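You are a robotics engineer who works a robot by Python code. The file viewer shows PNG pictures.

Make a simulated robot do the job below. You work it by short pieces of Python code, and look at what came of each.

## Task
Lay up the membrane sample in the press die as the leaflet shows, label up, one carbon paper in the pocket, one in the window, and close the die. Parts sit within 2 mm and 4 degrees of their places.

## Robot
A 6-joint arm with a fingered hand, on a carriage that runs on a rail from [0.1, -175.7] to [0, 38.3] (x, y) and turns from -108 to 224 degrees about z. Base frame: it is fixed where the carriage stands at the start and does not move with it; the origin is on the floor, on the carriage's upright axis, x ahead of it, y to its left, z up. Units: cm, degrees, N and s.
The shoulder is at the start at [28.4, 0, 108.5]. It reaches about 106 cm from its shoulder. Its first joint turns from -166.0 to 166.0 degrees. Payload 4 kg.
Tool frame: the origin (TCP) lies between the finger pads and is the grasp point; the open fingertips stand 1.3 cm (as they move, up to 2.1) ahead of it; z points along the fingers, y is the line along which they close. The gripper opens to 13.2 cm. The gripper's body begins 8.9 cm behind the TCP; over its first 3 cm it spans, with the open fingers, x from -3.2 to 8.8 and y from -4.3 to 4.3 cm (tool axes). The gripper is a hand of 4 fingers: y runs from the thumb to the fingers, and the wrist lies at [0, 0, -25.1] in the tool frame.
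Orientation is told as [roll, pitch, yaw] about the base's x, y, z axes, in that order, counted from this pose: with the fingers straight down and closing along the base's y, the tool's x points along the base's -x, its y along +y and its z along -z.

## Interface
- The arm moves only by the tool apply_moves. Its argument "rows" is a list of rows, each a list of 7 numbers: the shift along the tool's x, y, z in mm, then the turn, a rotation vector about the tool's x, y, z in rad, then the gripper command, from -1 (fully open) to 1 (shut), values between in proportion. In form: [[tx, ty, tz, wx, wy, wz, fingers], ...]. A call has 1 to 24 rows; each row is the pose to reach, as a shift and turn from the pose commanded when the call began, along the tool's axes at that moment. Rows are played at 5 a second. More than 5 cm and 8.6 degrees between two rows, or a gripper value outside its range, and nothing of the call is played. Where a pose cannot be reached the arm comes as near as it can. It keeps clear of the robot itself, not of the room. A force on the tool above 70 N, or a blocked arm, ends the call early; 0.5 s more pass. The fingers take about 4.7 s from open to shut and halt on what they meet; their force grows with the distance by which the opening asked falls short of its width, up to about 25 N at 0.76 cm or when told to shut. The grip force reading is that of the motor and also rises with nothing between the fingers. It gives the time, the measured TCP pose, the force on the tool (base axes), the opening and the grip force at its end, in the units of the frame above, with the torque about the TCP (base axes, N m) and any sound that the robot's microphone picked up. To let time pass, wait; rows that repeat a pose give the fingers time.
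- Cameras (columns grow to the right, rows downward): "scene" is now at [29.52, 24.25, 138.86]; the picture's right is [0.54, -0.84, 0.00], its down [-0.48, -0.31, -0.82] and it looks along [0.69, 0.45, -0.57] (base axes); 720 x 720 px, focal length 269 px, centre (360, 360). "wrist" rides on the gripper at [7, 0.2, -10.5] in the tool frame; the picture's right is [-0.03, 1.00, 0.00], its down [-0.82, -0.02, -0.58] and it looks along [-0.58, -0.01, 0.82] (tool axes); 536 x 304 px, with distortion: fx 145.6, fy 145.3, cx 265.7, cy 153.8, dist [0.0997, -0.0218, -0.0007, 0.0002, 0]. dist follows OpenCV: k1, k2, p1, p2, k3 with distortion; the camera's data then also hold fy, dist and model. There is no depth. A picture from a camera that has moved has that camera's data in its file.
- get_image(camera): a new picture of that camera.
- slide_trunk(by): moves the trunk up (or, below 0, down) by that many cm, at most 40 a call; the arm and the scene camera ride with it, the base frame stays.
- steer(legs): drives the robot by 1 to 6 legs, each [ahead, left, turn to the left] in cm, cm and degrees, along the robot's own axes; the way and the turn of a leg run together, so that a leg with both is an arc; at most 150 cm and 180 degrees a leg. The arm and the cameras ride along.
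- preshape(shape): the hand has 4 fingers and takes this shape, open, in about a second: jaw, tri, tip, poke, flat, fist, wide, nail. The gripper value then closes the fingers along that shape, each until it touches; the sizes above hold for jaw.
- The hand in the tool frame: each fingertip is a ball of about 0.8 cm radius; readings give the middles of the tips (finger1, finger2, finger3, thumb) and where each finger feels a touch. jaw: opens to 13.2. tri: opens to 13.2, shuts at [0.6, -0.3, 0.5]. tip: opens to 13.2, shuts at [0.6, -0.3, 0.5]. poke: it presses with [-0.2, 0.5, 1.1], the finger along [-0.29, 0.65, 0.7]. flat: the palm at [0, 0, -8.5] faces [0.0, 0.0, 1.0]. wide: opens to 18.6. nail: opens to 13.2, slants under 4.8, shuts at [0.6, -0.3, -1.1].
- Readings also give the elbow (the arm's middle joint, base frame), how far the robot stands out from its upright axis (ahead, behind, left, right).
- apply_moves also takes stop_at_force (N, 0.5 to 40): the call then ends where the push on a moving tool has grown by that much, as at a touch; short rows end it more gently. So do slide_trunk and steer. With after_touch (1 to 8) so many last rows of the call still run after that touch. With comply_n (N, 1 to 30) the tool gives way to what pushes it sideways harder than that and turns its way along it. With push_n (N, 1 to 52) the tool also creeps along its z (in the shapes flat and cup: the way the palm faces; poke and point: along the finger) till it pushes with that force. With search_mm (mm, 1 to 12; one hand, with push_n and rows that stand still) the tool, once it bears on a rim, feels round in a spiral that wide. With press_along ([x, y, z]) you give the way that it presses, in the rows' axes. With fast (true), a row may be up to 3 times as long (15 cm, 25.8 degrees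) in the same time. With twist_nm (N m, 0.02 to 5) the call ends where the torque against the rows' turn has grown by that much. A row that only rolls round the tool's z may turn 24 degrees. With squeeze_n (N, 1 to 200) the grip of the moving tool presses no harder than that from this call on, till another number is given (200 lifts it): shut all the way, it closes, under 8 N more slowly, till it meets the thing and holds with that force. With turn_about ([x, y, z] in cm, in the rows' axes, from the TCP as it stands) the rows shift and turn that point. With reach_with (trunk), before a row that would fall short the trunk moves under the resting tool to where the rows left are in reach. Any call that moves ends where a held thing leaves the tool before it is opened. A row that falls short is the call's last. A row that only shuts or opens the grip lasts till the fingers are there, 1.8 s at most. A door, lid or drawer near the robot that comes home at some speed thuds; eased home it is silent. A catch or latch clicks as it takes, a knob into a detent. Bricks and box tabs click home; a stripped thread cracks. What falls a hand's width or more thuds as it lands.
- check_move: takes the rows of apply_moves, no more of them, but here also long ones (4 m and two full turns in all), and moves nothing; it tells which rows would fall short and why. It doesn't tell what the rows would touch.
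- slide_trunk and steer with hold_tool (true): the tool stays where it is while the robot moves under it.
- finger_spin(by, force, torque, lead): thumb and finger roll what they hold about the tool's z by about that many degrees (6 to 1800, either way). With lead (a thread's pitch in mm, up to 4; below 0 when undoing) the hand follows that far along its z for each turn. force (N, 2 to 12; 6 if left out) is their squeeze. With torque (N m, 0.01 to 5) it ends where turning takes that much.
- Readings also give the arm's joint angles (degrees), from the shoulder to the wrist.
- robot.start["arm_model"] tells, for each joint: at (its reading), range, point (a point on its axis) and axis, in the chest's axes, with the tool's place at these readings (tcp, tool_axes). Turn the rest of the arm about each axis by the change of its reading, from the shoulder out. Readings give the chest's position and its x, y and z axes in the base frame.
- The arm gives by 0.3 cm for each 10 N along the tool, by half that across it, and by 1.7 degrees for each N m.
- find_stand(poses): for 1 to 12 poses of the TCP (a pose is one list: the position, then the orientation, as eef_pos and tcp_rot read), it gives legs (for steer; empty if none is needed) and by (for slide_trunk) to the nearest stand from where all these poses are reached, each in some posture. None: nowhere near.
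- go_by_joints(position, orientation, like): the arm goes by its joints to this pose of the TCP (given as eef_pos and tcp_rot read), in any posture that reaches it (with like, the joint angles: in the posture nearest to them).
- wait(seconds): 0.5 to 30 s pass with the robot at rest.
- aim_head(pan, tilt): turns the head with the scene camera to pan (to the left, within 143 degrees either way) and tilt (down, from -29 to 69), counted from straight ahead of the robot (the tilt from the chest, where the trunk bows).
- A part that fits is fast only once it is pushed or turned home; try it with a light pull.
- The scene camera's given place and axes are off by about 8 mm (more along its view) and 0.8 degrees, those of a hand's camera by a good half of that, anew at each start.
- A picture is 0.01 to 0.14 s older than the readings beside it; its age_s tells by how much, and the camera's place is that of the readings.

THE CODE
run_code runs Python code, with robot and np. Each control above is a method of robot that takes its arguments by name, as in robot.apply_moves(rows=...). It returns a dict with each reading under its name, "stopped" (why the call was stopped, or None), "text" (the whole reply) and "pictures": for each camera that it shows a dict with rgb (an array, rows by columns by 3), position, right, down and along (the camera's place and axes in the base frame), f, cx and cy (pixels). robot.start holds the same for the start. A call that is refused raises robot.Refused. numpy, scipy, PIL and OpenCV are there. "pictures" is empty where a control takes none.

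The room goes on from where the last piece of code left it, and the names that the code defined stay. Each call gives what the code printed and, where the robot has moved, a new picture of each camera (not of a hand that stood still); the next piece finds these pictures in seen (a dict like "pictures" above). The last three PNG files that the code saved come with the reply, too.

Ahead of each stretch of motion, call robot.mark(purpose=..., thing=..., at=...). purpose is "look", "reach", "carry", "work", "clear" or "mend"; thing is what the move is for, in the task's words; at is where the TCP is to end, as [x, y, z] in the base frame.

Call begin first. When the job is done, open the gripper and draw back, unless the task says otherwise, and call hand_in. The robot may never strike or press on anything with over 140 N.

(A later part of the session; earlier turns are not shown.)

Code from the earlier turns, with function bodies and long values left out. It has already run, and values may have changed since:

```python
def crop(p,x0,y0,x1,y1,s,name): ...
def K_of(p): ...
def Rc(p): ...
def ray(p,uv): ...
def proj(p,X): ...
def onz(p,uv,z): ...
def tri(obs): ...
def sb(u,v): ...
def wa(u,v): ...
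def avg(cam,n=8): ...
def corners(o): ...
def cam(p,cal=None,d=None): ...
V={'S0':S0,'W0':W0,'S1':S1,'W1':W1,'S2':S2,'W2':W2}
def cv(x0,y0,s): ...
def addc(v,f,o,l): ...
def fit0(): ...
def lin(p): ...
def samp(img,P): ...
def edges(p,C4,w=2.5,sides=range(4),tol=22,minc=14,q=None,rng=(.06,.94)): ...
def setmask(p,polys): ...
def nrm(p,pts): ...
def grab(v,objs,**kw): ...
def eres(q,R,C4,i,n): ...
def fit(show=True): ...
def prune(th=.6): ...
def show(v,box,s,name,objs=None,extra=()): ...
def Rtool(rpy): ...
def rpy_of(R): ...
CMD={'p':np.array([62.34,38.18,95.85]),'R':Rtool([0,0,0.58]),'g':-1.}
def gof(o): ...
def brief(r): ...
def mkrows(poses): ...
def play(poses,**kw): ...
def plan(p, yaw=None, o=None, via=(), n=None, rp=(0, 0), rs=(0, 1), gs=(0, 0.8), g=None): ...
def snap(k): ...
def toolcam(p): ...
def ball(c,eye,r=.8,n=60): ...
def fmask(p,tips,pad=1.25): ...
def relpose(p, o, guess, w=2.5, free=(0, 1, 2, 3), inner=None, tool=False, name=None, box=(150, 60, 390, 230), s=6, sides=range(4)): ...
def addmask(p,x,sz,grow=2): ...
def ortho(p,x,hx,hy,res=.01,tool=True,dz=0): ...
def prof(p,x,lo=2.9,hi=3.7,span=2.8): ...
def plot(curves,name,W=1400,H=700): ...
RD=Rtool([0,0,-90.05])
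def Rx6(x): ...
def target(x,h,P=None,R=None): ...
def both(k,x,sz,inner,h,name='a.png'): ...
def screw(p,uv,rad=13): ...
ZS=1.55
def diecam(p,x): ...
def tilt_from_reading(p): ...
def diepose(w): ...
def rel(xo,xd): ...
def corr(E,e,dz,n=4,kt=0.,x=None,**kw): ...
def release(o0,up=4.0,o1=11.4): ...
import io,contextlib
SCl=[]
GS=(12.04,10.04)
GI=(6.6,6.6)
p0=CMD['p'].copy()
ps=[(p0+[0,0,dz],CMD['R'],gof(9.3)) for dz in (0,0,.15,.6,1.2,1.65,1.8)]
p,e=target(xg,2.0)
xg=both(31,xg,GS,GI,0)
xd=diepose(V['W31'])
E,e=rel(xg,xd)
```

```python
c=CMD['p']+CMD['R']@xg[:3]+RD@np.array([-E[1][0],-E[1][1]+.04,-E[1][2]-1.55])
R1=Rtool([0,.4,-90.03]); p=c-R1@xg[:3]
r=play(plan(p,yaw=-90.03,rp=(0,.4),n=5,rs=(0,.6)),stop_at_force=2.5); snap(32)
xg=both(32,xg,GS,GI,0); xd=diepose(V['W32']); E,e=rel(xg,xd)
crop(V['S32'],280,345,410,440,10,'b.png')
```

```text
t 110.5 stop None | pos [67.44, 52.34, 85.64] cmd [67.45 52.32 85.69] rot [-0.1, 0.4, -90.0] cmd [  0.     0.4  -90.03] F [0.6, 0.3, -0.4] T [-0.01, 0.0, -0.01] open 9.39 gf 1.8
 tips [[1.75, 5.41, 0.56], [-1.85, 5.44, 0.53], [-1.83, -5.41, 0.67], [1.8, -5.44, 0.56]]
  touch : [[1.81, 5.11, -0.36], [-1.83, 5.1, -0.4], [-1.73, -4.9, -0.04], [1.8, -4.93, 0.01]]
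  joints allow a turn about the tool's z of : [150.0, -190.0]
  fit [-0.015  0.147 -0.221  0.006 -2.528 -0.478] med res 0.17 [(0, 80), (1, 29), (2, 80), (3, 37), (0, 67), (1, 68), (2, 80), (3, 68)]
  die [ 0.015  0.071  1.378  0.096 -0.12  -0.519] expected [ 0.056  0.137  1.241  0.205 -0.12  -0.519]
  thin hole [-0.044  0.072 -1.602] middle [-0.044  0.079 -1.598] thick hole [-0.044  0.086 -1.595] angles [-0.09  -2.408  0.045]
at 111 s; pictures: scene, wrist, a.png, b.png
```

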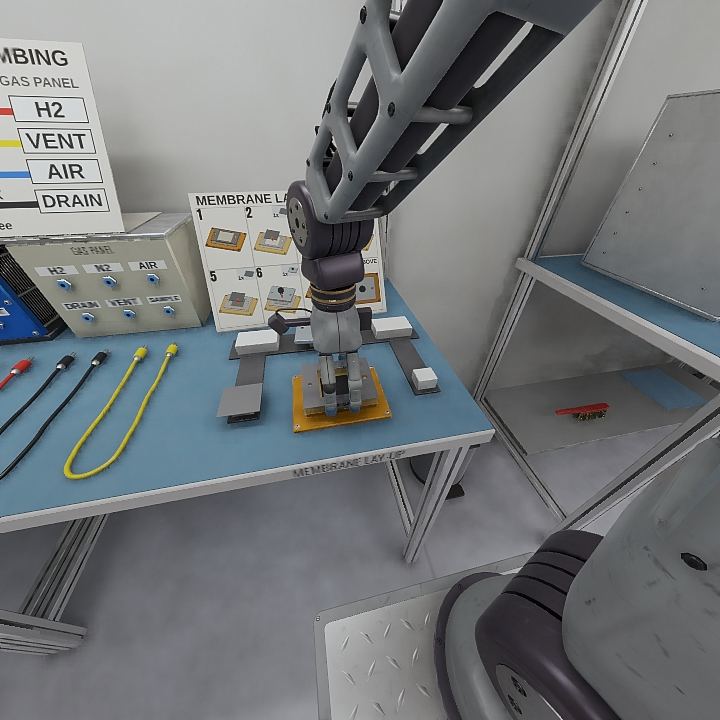

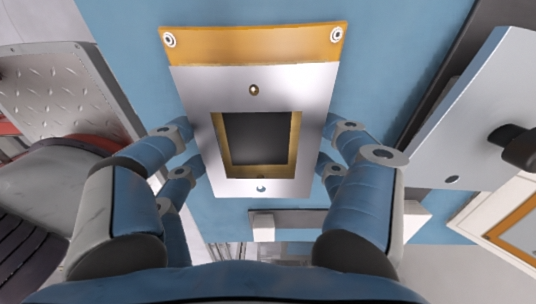

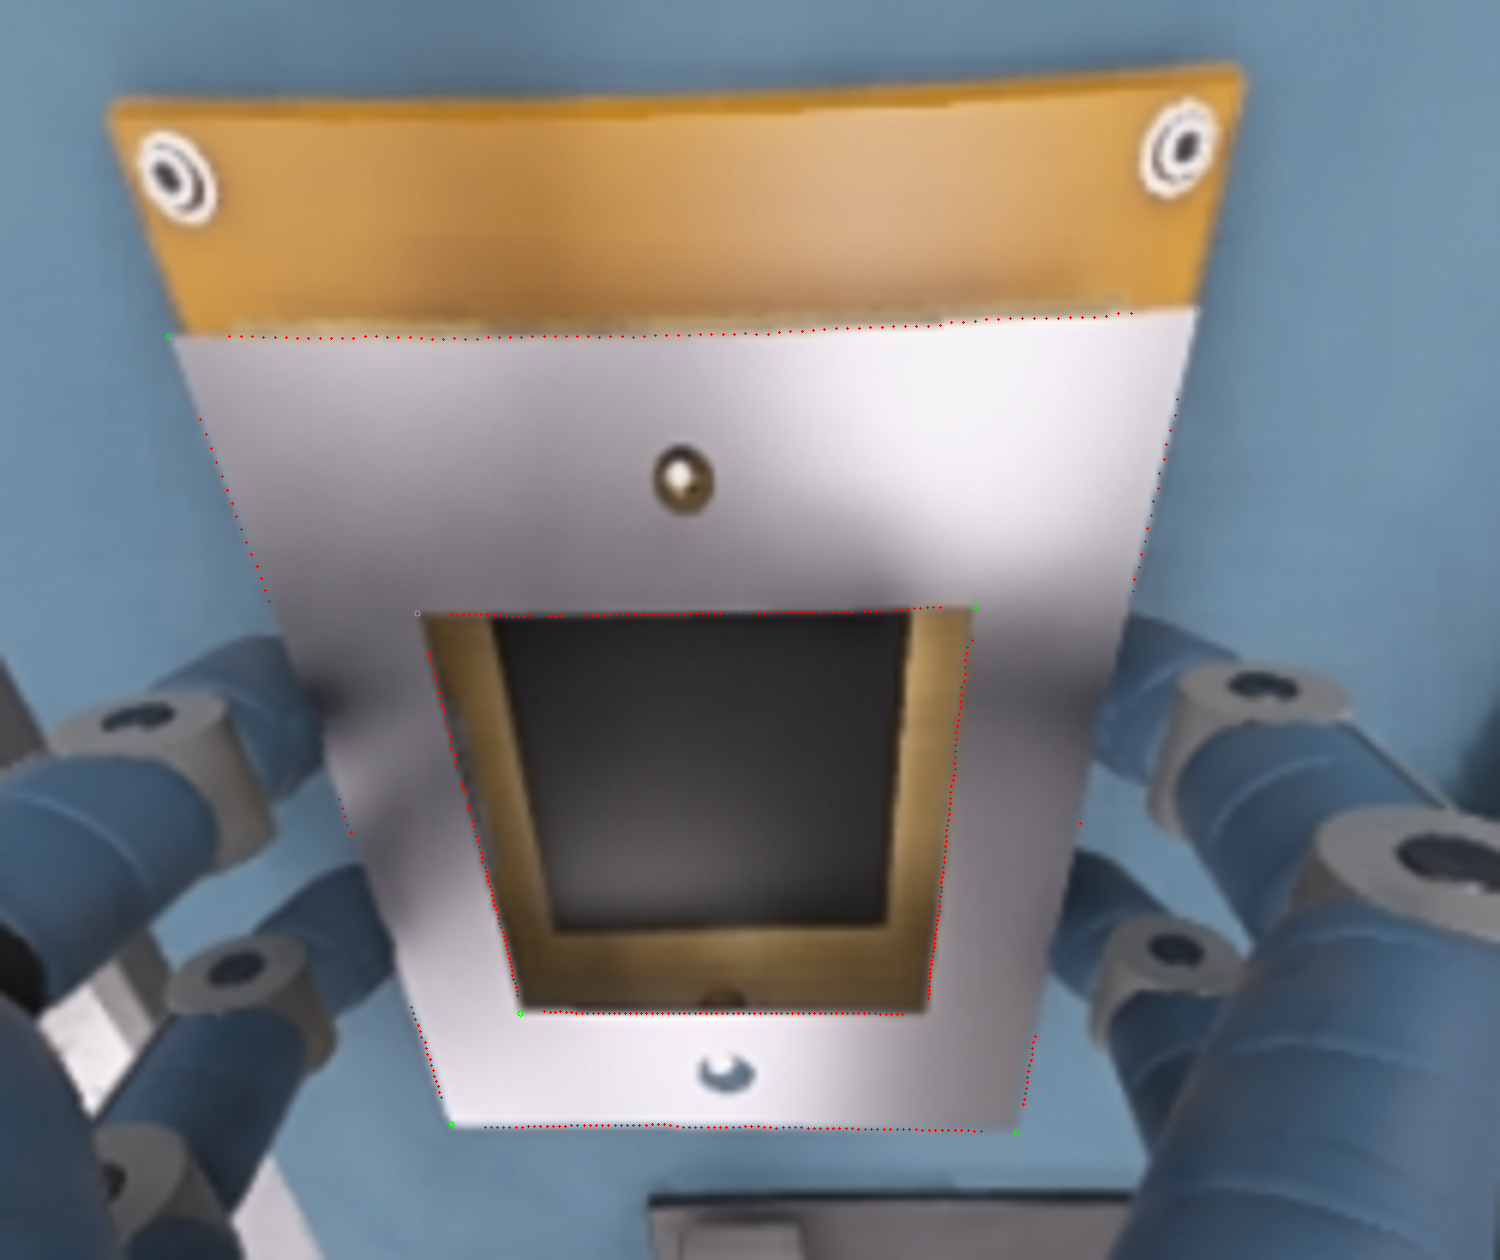

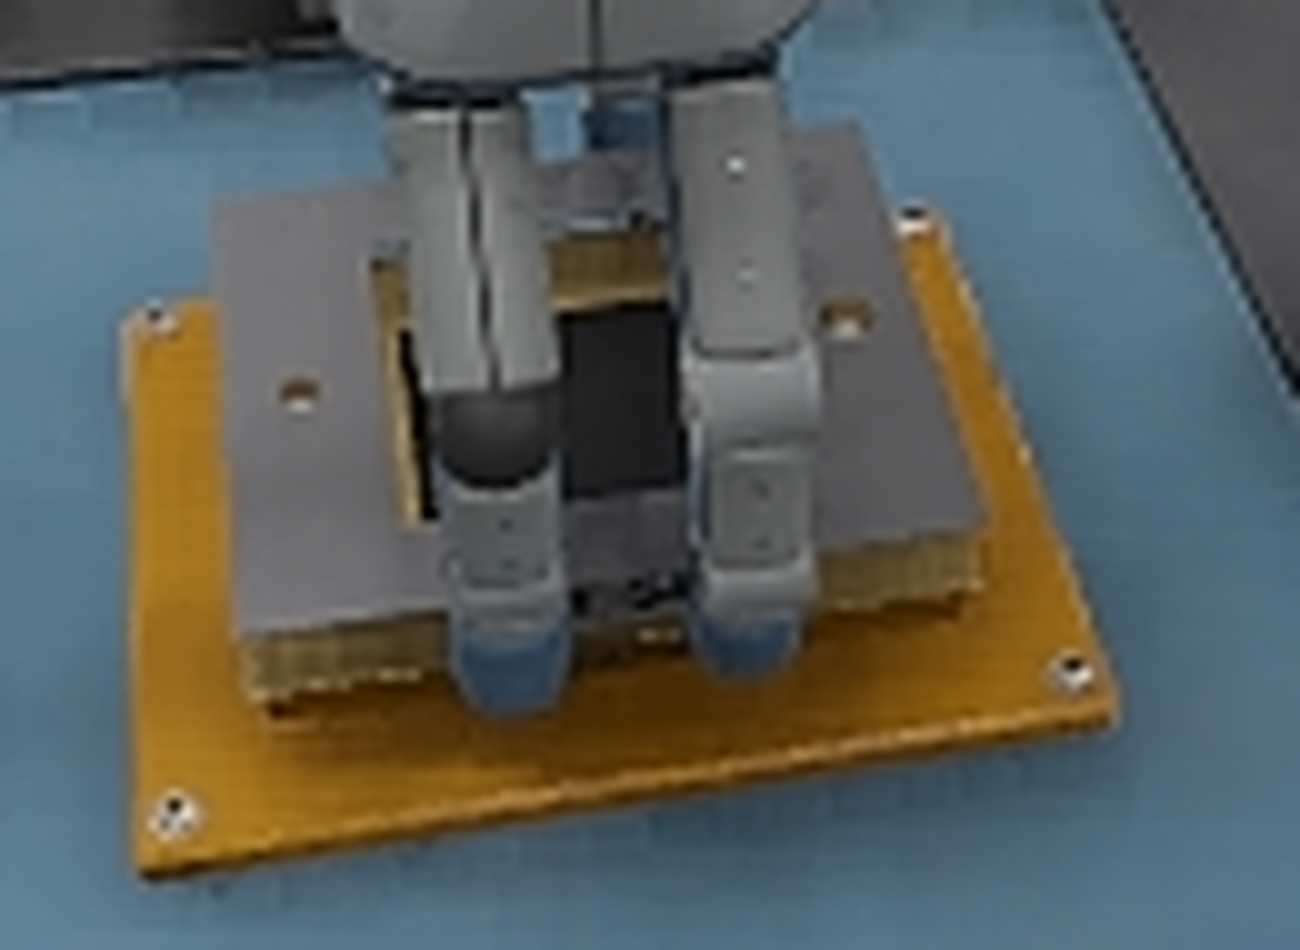

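```python
p0=CMD['p']+[-.02,.03,0]; R_=CMD['R']
ps=[(p0+[0,0,dz],R_,gof(o)) for dz,o in ((-.1,9.3),(-.16,9.3),(-.18,9.62),(-.22,9.62),(-.25,9.94),(-.3,9.94),(-.33,10.26),(-.35,10.6),(-.35,11.0))]
r=play(ps); snap(33)
xg=both(33,np.array([0,.08,.95,0,0,-.5]),GS,GI,0); xd=diepose(V['W33']); E,e=rel(xg,xd)
crop(V['S33'],280,345,410,440,10,'b.png')
```

```text
t 113.2 stop None | pos [67.44, 52.21, 85.47] cmd [67.43 52.35 85.34] rot [-0.1, 0.4, -90.0] cmd [  0.     0.4  -90.03] F [0.4, 0.5, -0.3] T [0.01, 0.05, 0.0] open 10.84 gf 0.1
 tips [[1.81, 6.24, 0.5], [-1.84, 6.22, 0.59], [-1.84, -6.26, 0.63], [1.82, -6.3, 0.49]]
  joints allow a turn about the tool's z of : [150.0, -190.0]
  fit [ 0.022  0.058  0.907  0.106 -0.234 -0.61 ] med res 0.164 [(0, 79), (1, 66), (2, 80), (3, 80), (0, 63), (1, 65), (2, 80), (3, 66)]
  die [ 0.017  0.101  0.99   0.059 -0.11  -0.525] expected [ 0.028  0.157  0.89   0.139 -0.11  -0.525]
  thin hole [ 0.004 -0.039 -0.076] middle [ 0.004 -0.043 -0.083] thick hole [ 0.004 -0.046 -0.09 ] angles [ 0.047 -0.124 -0.085]
at 113 s; pictures: scene, wrist, a.png, b.png
```

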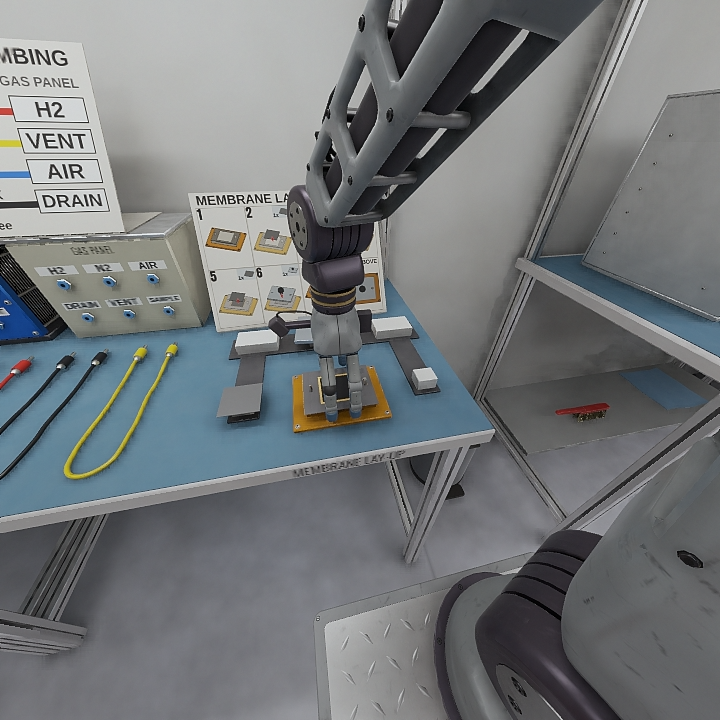

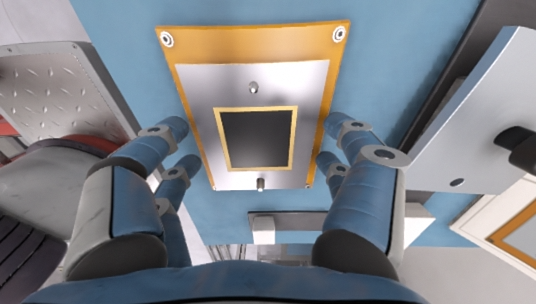

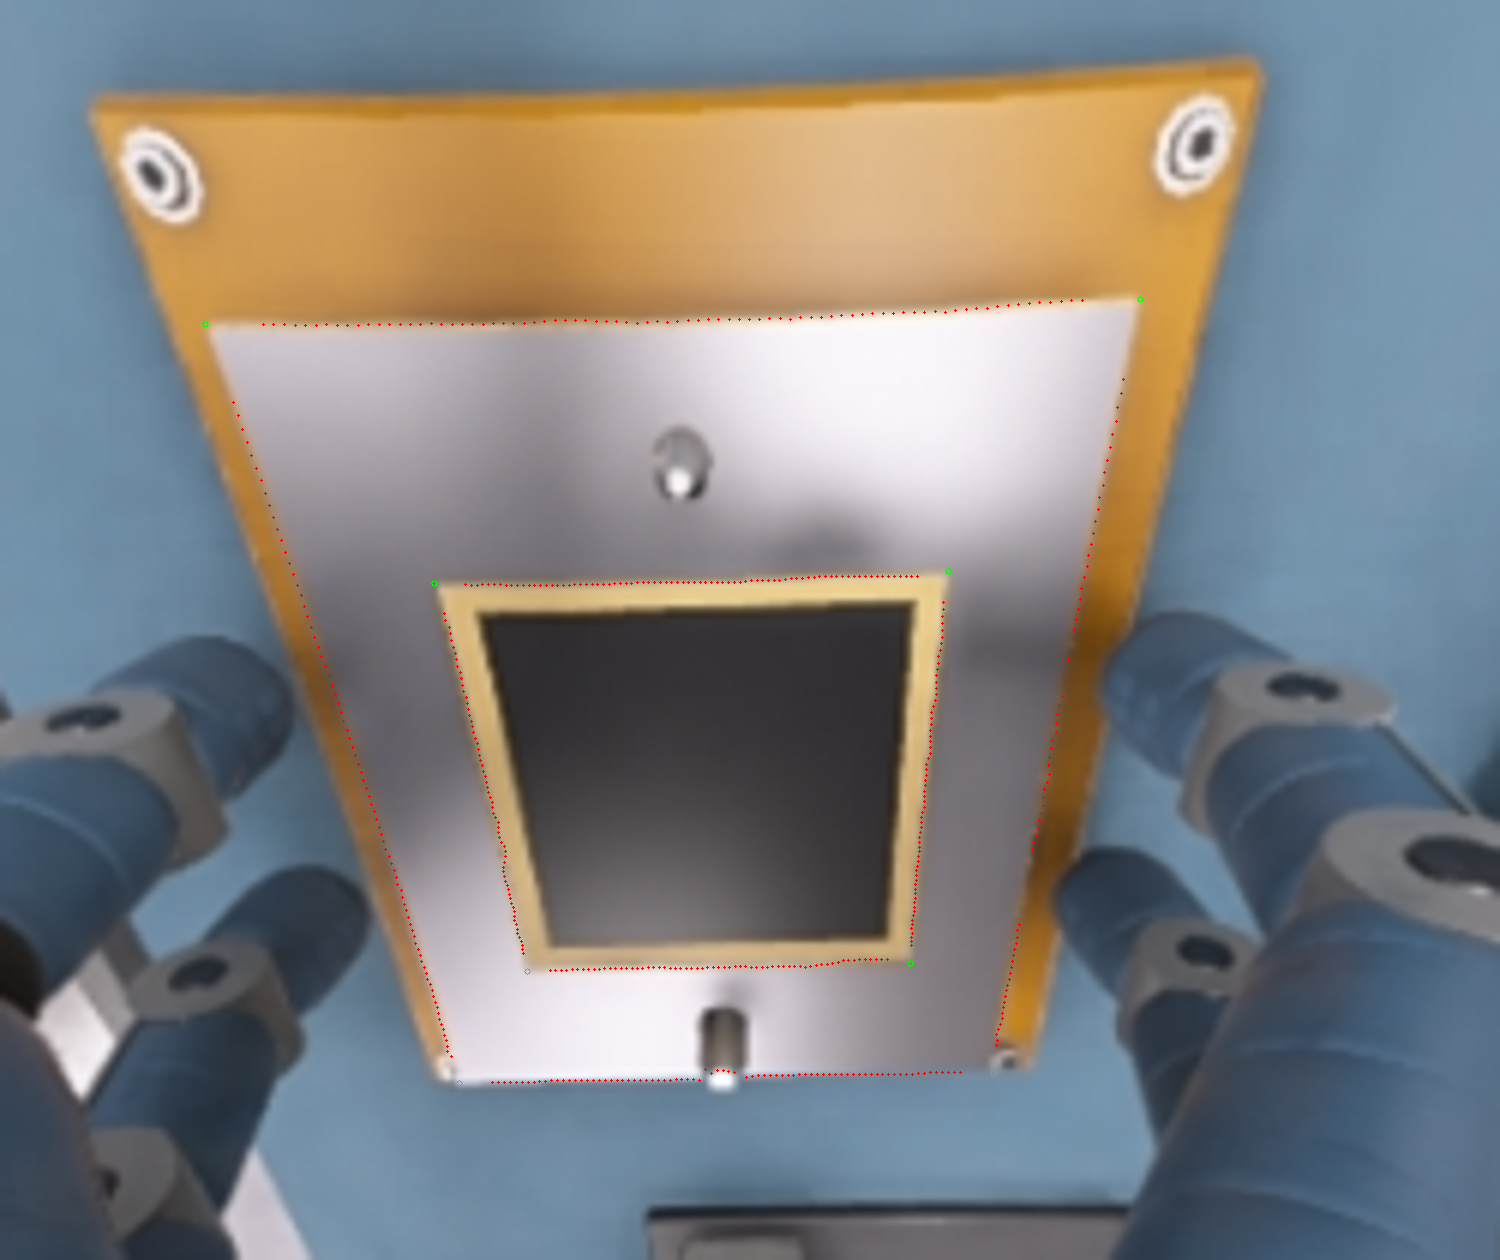

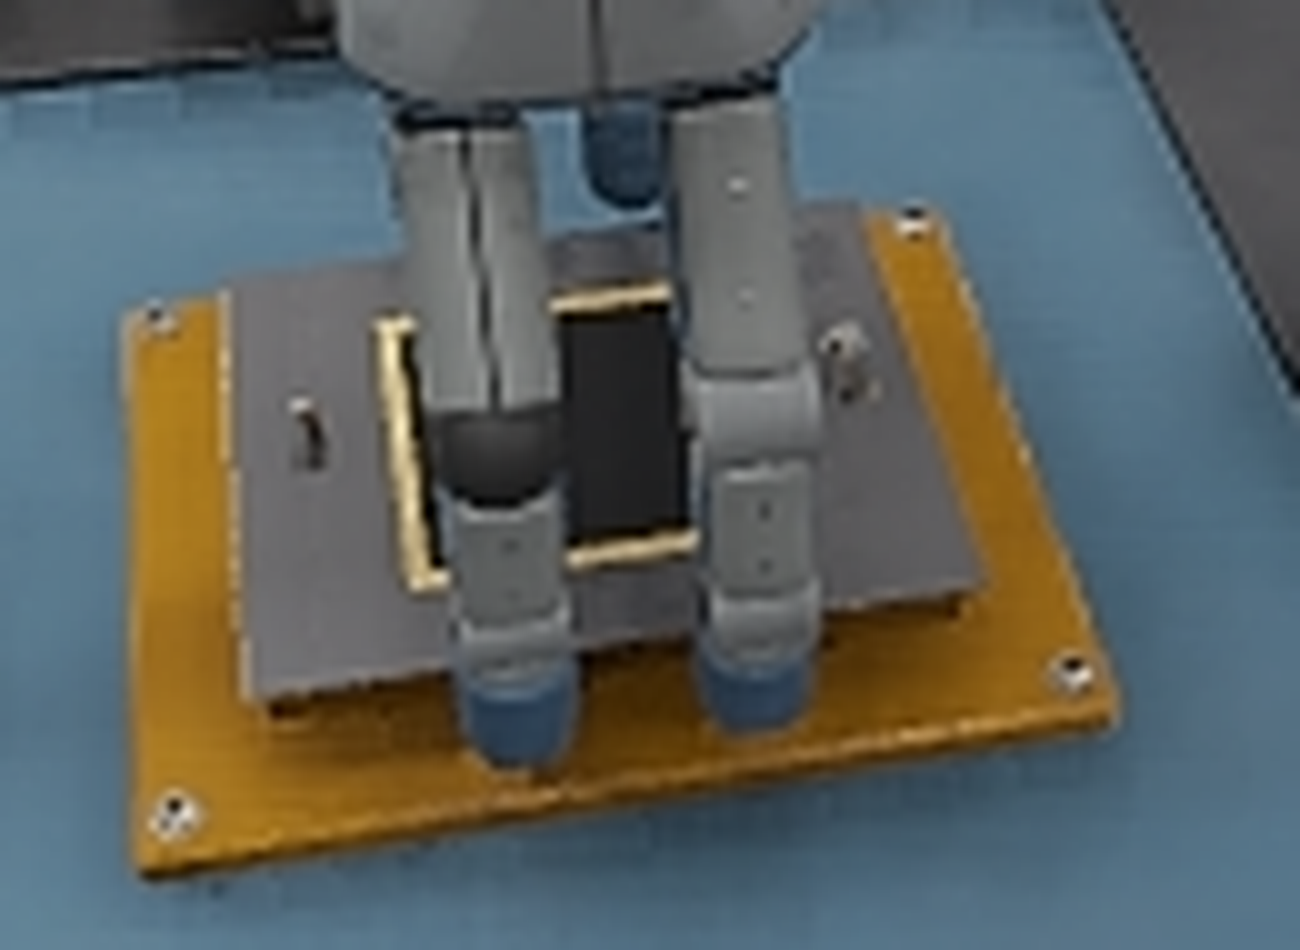

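```python
robot.mark(purpose='reach',thing='carbon paper',at=[67.5,68.3,85.15])
r=play(plan([67.5,68.3,87.2],yaw=-90,o=7.6,via=[[67.43,52.35,92],[67.45,54,90],[67.5,68.3,91]],n=17,gs=(.25,.85))); snap(34)
PS=(6.44,6.44)
fmask(V['W34'],r['fingertips'],1.2)
xp=relpose(V['W34'],PS,[0,0,2.35,0],tool=True,w=4,name='a.png')
```

```text
t 116.9 stop None | pos [67.53, 68.23, 87.22] cmd [67.5 68.3 87.2] rot [0.0, 0.2, -90.0] cmd [  0.   0. -90.] F [-0.5, 1.0, 0.2] T [-0.02, -0.01, 0.01] open 7.6 gf 0.0
 tips [[1.85, 4.53, 0.46], [-1.8, 4.45, 0.5], [-1.73, -4.5, 0.48], [1.88, -4.6, 0.48]]
  joints allow a turn about the tool's z of : [130.0, -210.0]
  fit [-0.133  0.042  2.548  0.29   0.     0.   ] med res 0.091 [(0, 56), (1, 58), (2, 74), (3, 59)]
at 117 s; pictures: scene, wrist, a.png
```

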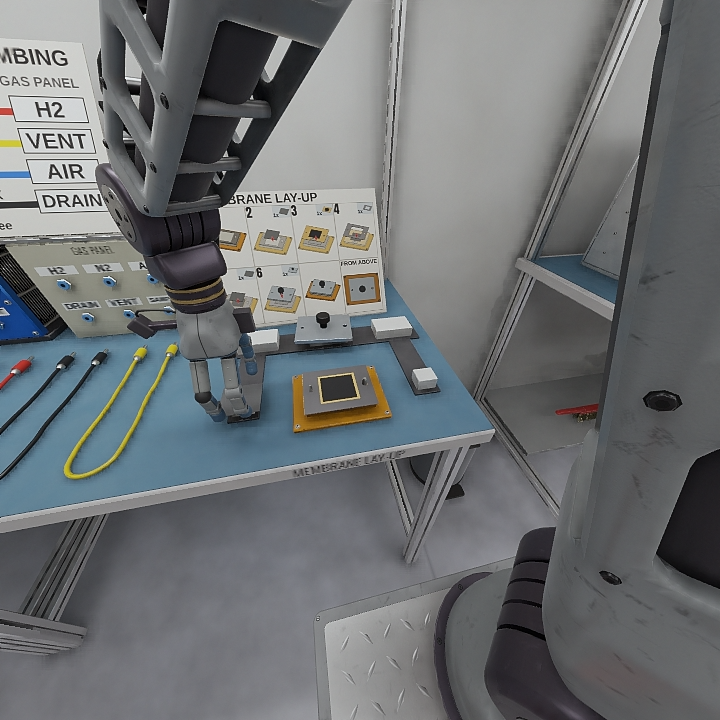

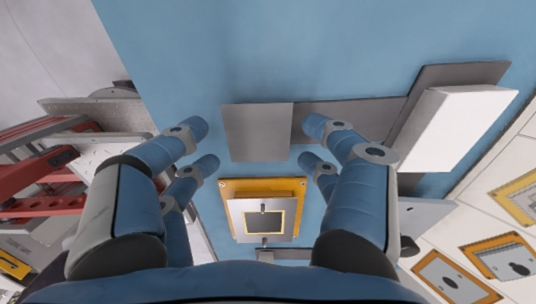

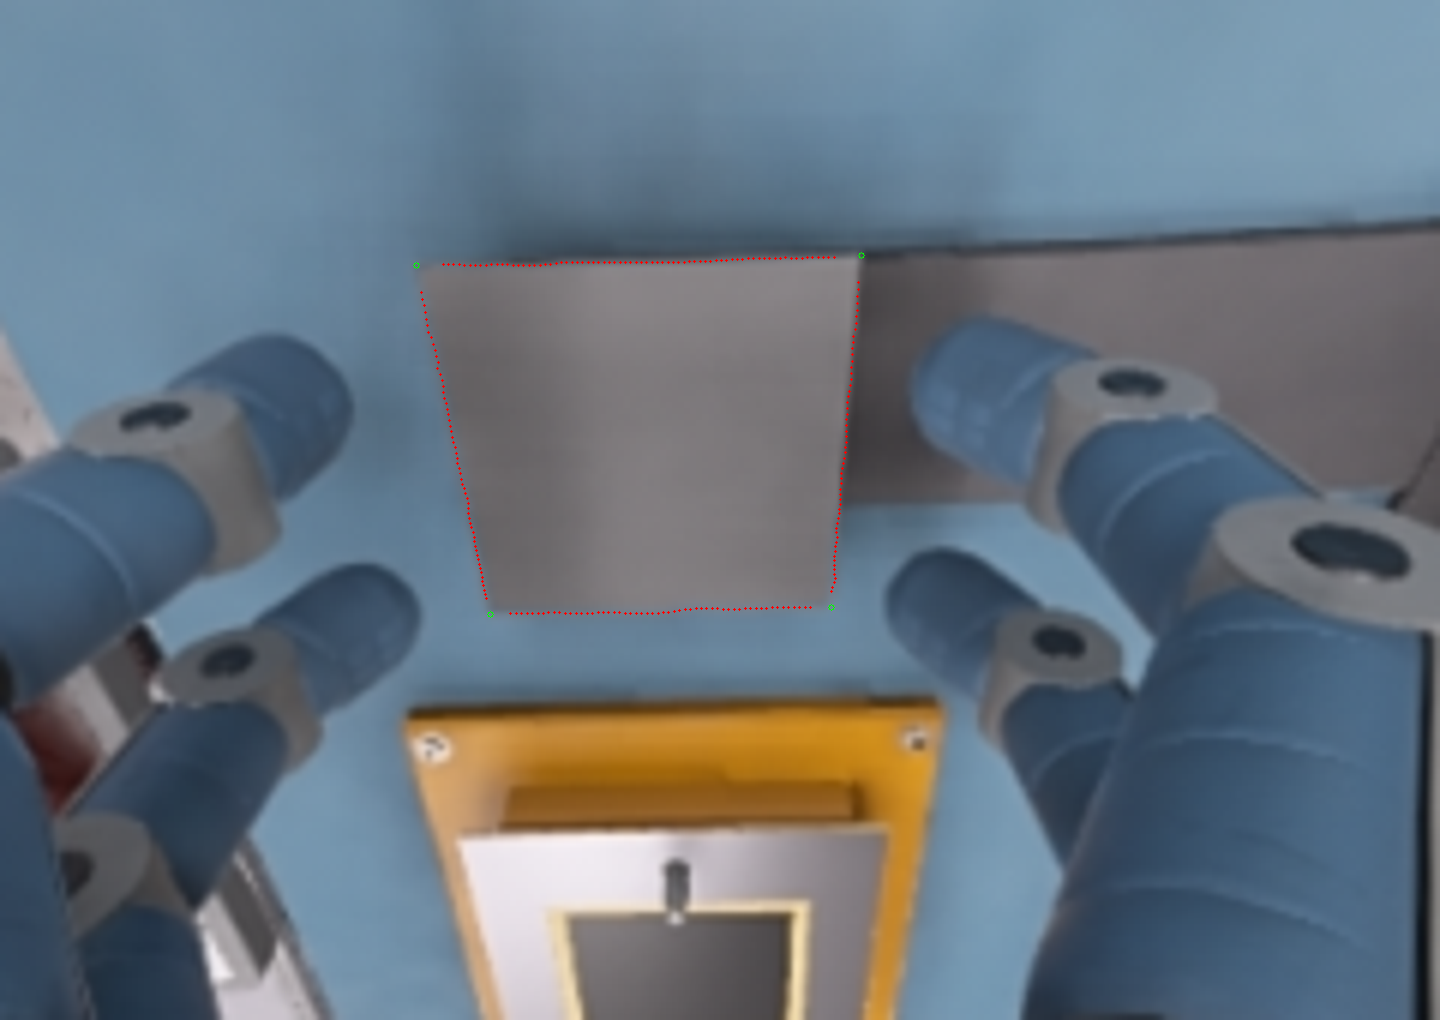

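```python
p=CMD['p']+CMD['R']@np.array([xp[0],xp[1]-.03,2.17]); R_=Rtool([0,0,-90.2])
ps=plan(p,yaw=-90.2,via=[[p[0],p[1],86.8]],o=7.0,n=5)
ps+=[(p,R_,gof(o)) for o in (6.65,6.33,6.0,6.0)]
r=play(ps,squeeze_n=1.2); snap(35)
xp=both(35,np.array([0,0,.36,0,0,0]),PS,None,0)
```

```text
t 119.3 stop None | pos [67.57, 68.19, 85.11] cmd [67.51 68.17 85.03] rot [0.0, 0.2, -90.0] cmd [  0.    0.  -90.2] F [-0.7, -1.2, 0.1] T [-0.01, -0.03, 0.02] open 6.17 gf 1.4
 tips [[1.83, 3.88, 0.52], [-1.82, 3.92, 0.48], [-1.84, -3.95, 0.47], [1.87, -3.87, 0.53]]
  mean force : [0.06, -0.09, 0.11]
  touch : [[1.86, 3.23, 0.2], [-1.82, 3.1, 0.2], None, [1.84, -3.2, 0.39]]
  joints allow a turn about the tool's z of : [130.0, -210.0]
  fit [ 0.111  0.024  0.298  0.139  0.037 -0.021] med res 0.083 [(0, 64), (1, 10), (2, 80), (3, 13)]
at 119 s; pictures: scene, wrist, a.png
```

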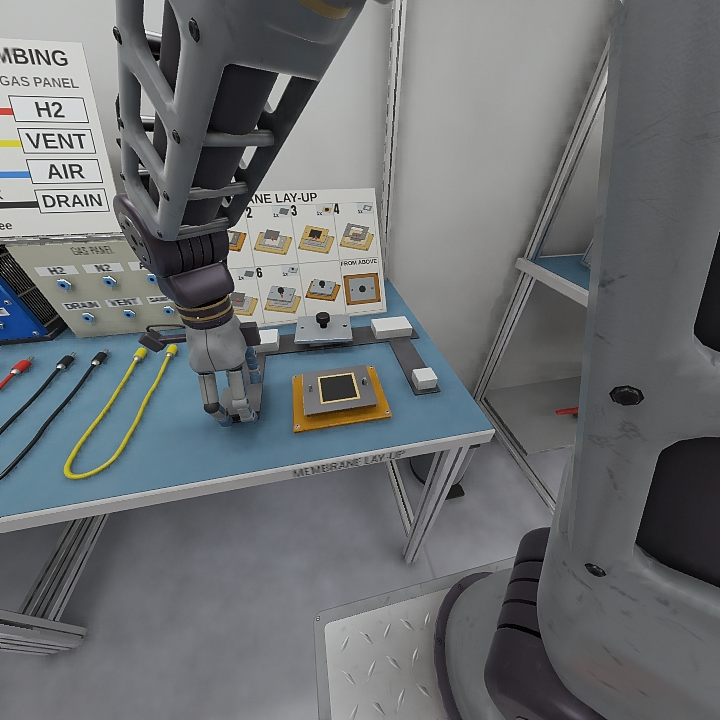

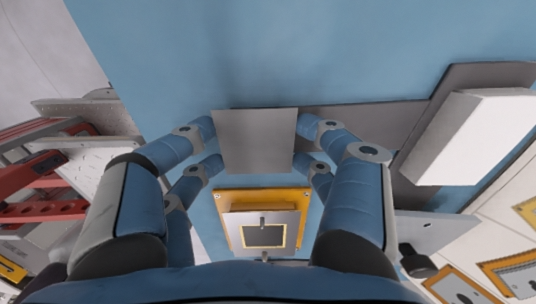

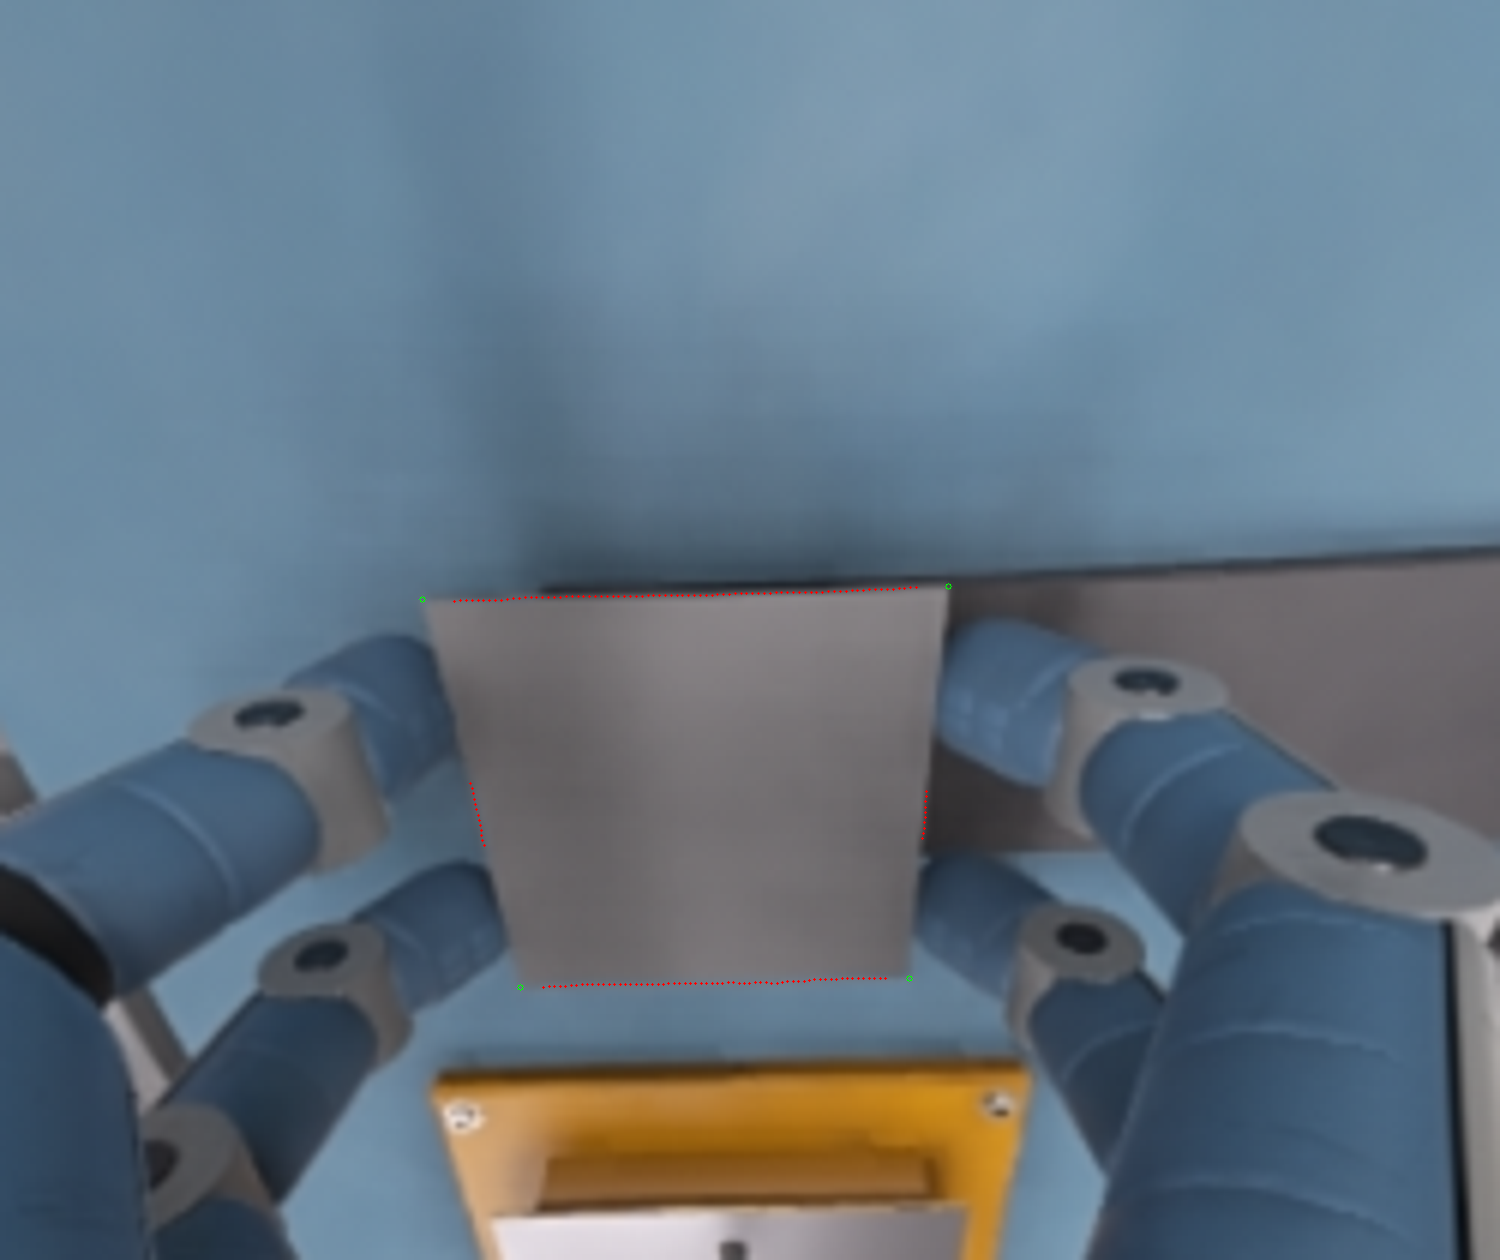

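```python
robot.mark(purpose='carry',thing='carbon paper',at=[67.5,52.25,86.0])
r=play(plan(CMD['p']+[0,0,1.4],n=5)); snap(36)
xp=both(36,xp,PS,None,0)
```

```text
t 120.2 stop stopped in row 4: the held thing left the tool; the commanded pose is now the measured one | pos [67.45, 68.09, 86.19] cmd [67.51 68.17 86.43] rot [0.0, 0.3, -90.0] cmd [  0.    0.  -90.2] F [0.3, 0.9, 0.2] T [-0.01, -0.04, -0.02] open 5.91 gf 0.1
 tips [[1.73, 3.8, 0.52], [-1.77, 3.82, 0.48], [-1.81, -3.89, 0.4], [1.84, -3.67, 0.54]]
  joints allow a turn about the tool's z of : [130.0, -210.0]
  stopped in row 4 : the held thing left the tool; the commanded pose is now the measured one
  fit [ 0.136 -0.206  0.954 -0.249 -6.68   0.107] med res 0.091 [(0, 61), (1, 14), (2, 80), (3, 15)]
at 120 s; pictures: scene, wrist, a.png
```

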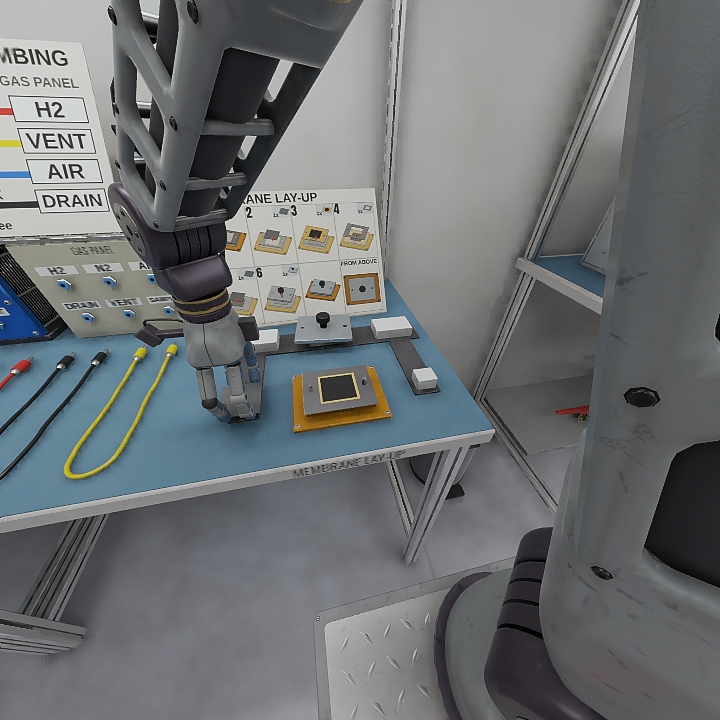

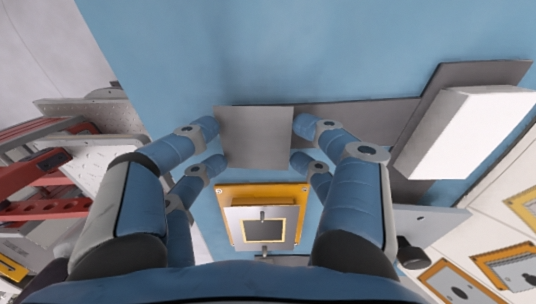

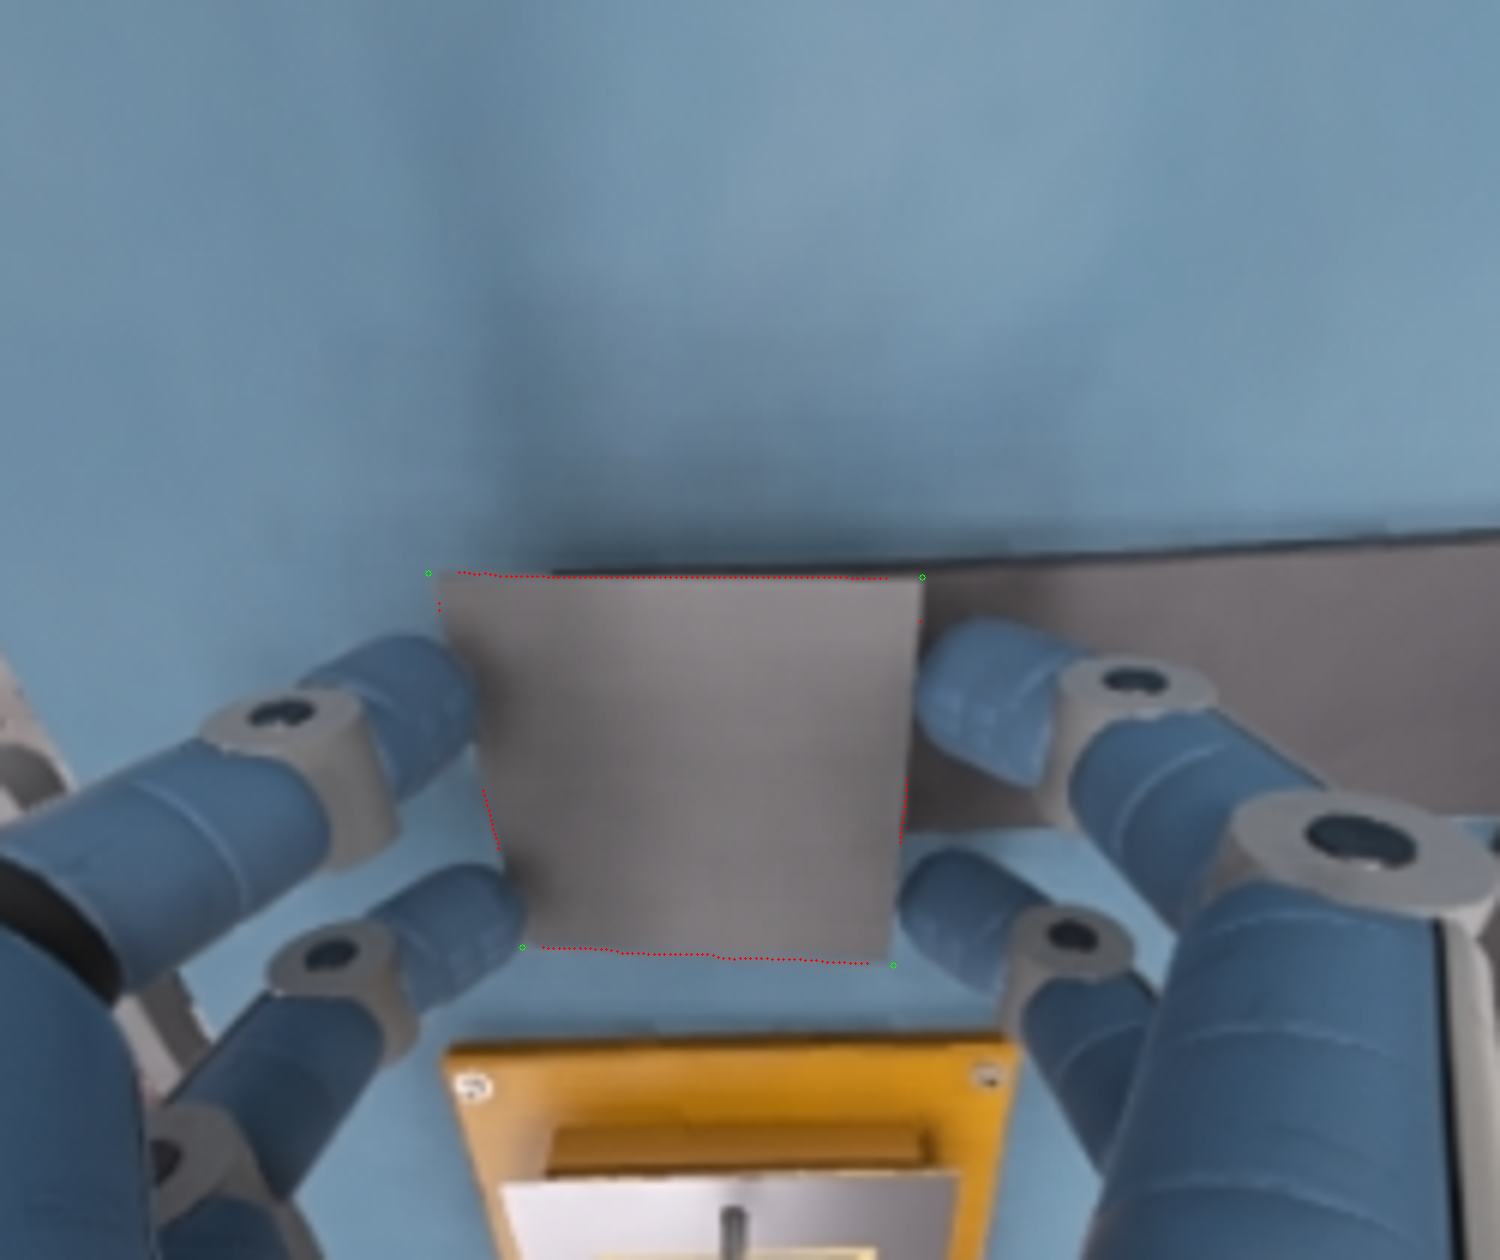

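```python
CMD['p']=np.array([67.5,68.17,86.12]); CMD['R']=Rtool([0,0.1,-90.1])
robot.mark(purpose='mend',thing='carbon paper',at=[67.35,68.25,84.75])
r=play([(CMD['p'],CMD['R'],gof(o)) for o in (6.4,6.9,7.4)]); snap(37)
xp=both(37,np.array([.13,-.2,1.3,0,0,0]),PS,None,0)
```

```text
t 121.7 stop None | pos [67.44, 68.09, 86.17] cmd [67.5  68.17 86.12] rot [0.0, 0.2, -90.0] cmd [  0.    0.1 -90.1] F [0.4, -0.2, 0.2] T [-0.02, -0.01, 0.0] open 7.31 gf 0.0
 tips [[1.81, 4.37, 0.52], [-1.75, 4.32, 0.5], [-1.86, -4.48, 0.42], [1.76, -4.5, 0.52]]
  mean force : [-0.09, 0.02, 0.05]
  joints allow a turn about the tool's z of : [130.0, -210.0]
  fit [ 0.104 -0.173  1.284  0.369  0.435  0.099] med res 0.074 [(0, 61), (1, 62), (2, 80), (3, 63)]
at 122 s; pictures: scene, wrist, a.png
```

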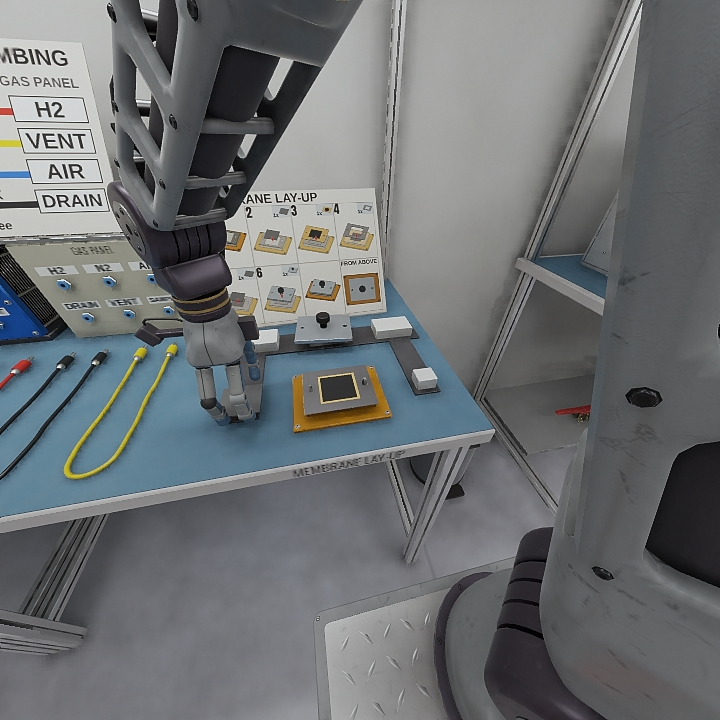

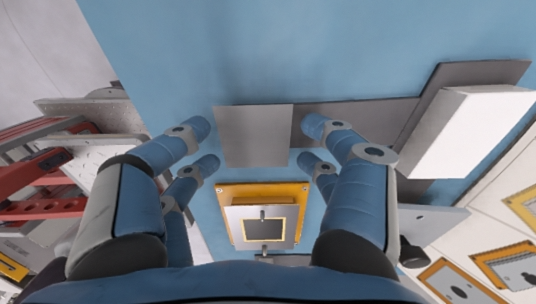

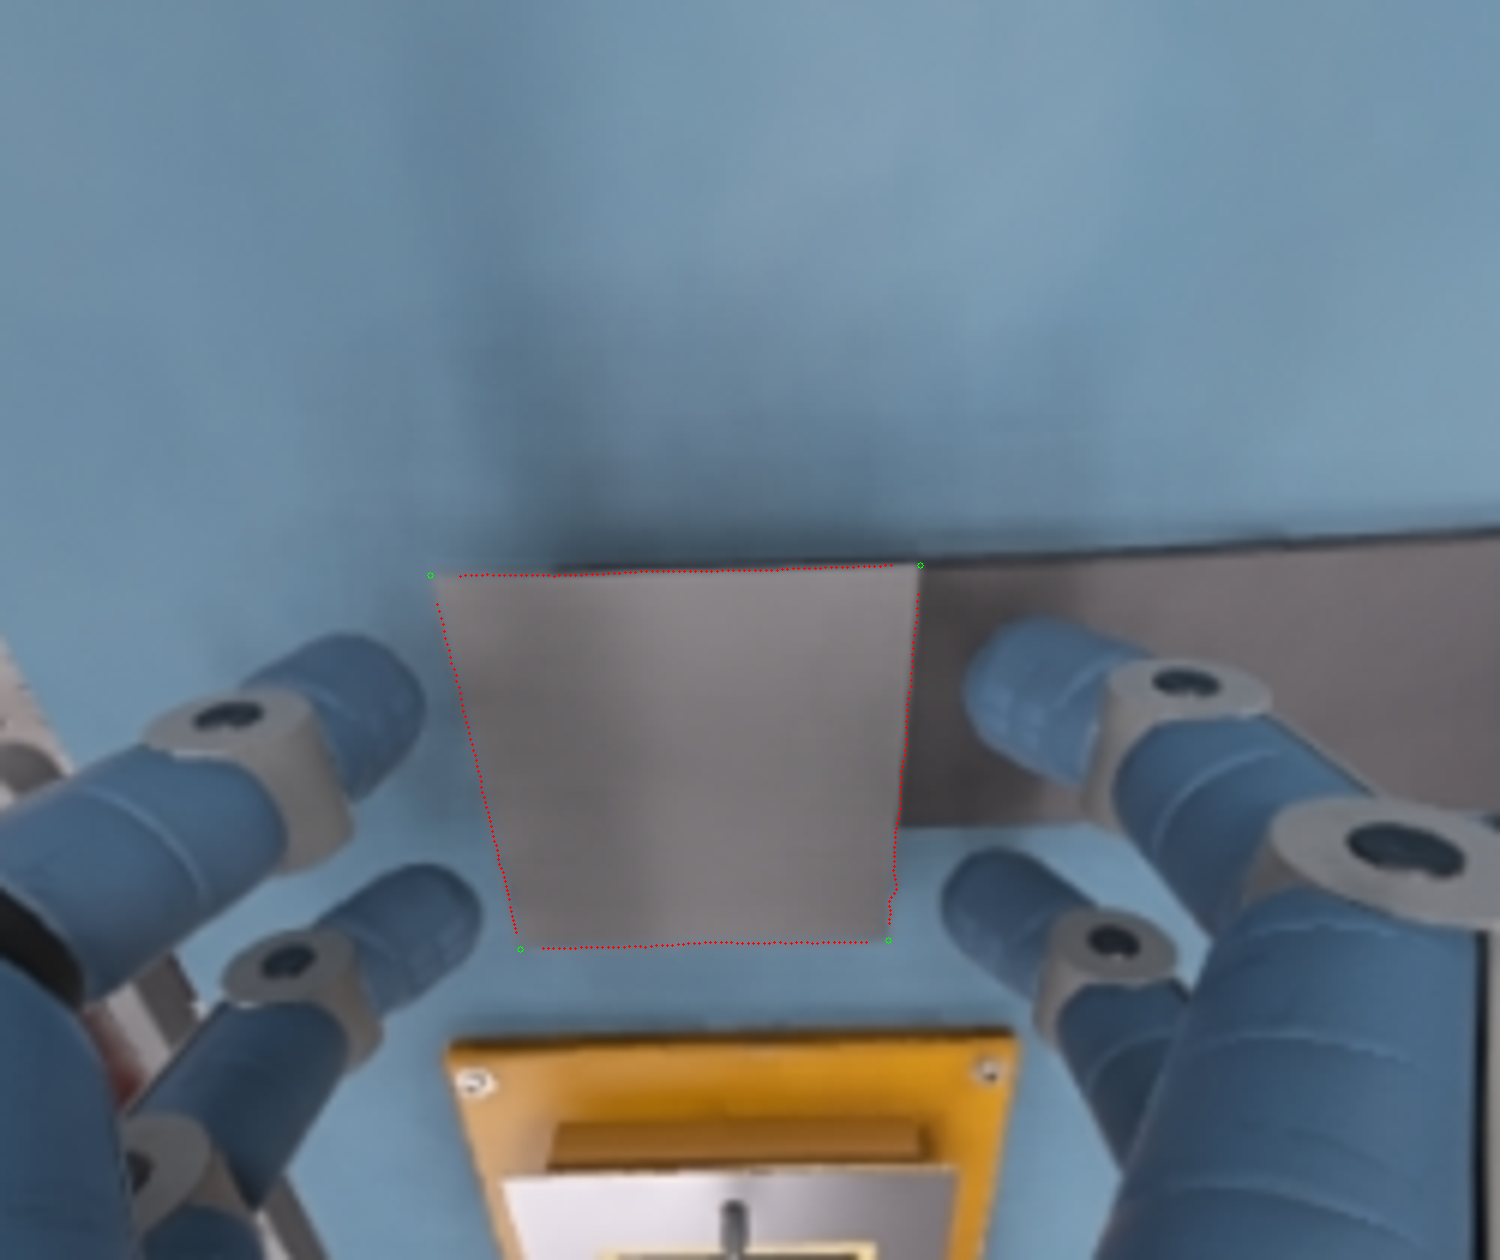

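```python
p=CMD['p']+CMD['R']@np.array([xp[0],xp[1],1.3]); R_=Rtool([0,0,-90.25])
ps=plan(p,yaw=-90.25,via=[[p[0],p[1],86.0]],o=7.0,n=5)
ps+=[(p,R_,gof(o)) for o in (6.6,6.2,5.85,5.85)]
r=play(ps,squeeze_n=1.2); snap(38)
xp=both(38,np.array([0,0,0,0,0,0]),PS,None,0)
```

```text
t 124.2 stop None | pos [67.34, 68.29, 84.75] cmd [67.33 68.28 84.82] rot [0.0, 0.2, -90.0] cmd [  0.     0.   -90.25] F [0.5, 0.2, -0.1] T [-0.02, -0.05, 0.0] open 5.84 gf 0.1
 tips [[1.85, 3.65, 0.48], [-1.8, 3.62, 0.58], [-1.8, -3.67, 0.5], [1.81, -3.82, 0.55]]
  mean force : [-0.1, -0.14, -0.11]
  joints allow a turn about the tool's z of : [130.0, -210.0]
  fit [-0.203 -0.104  0.444 -0.299 -3.557 -4.75 ] med res 0.05 [(0, 64), (2, 80), (3, 10)]
at 124 s; pictures: scene, wrist, a.png
```

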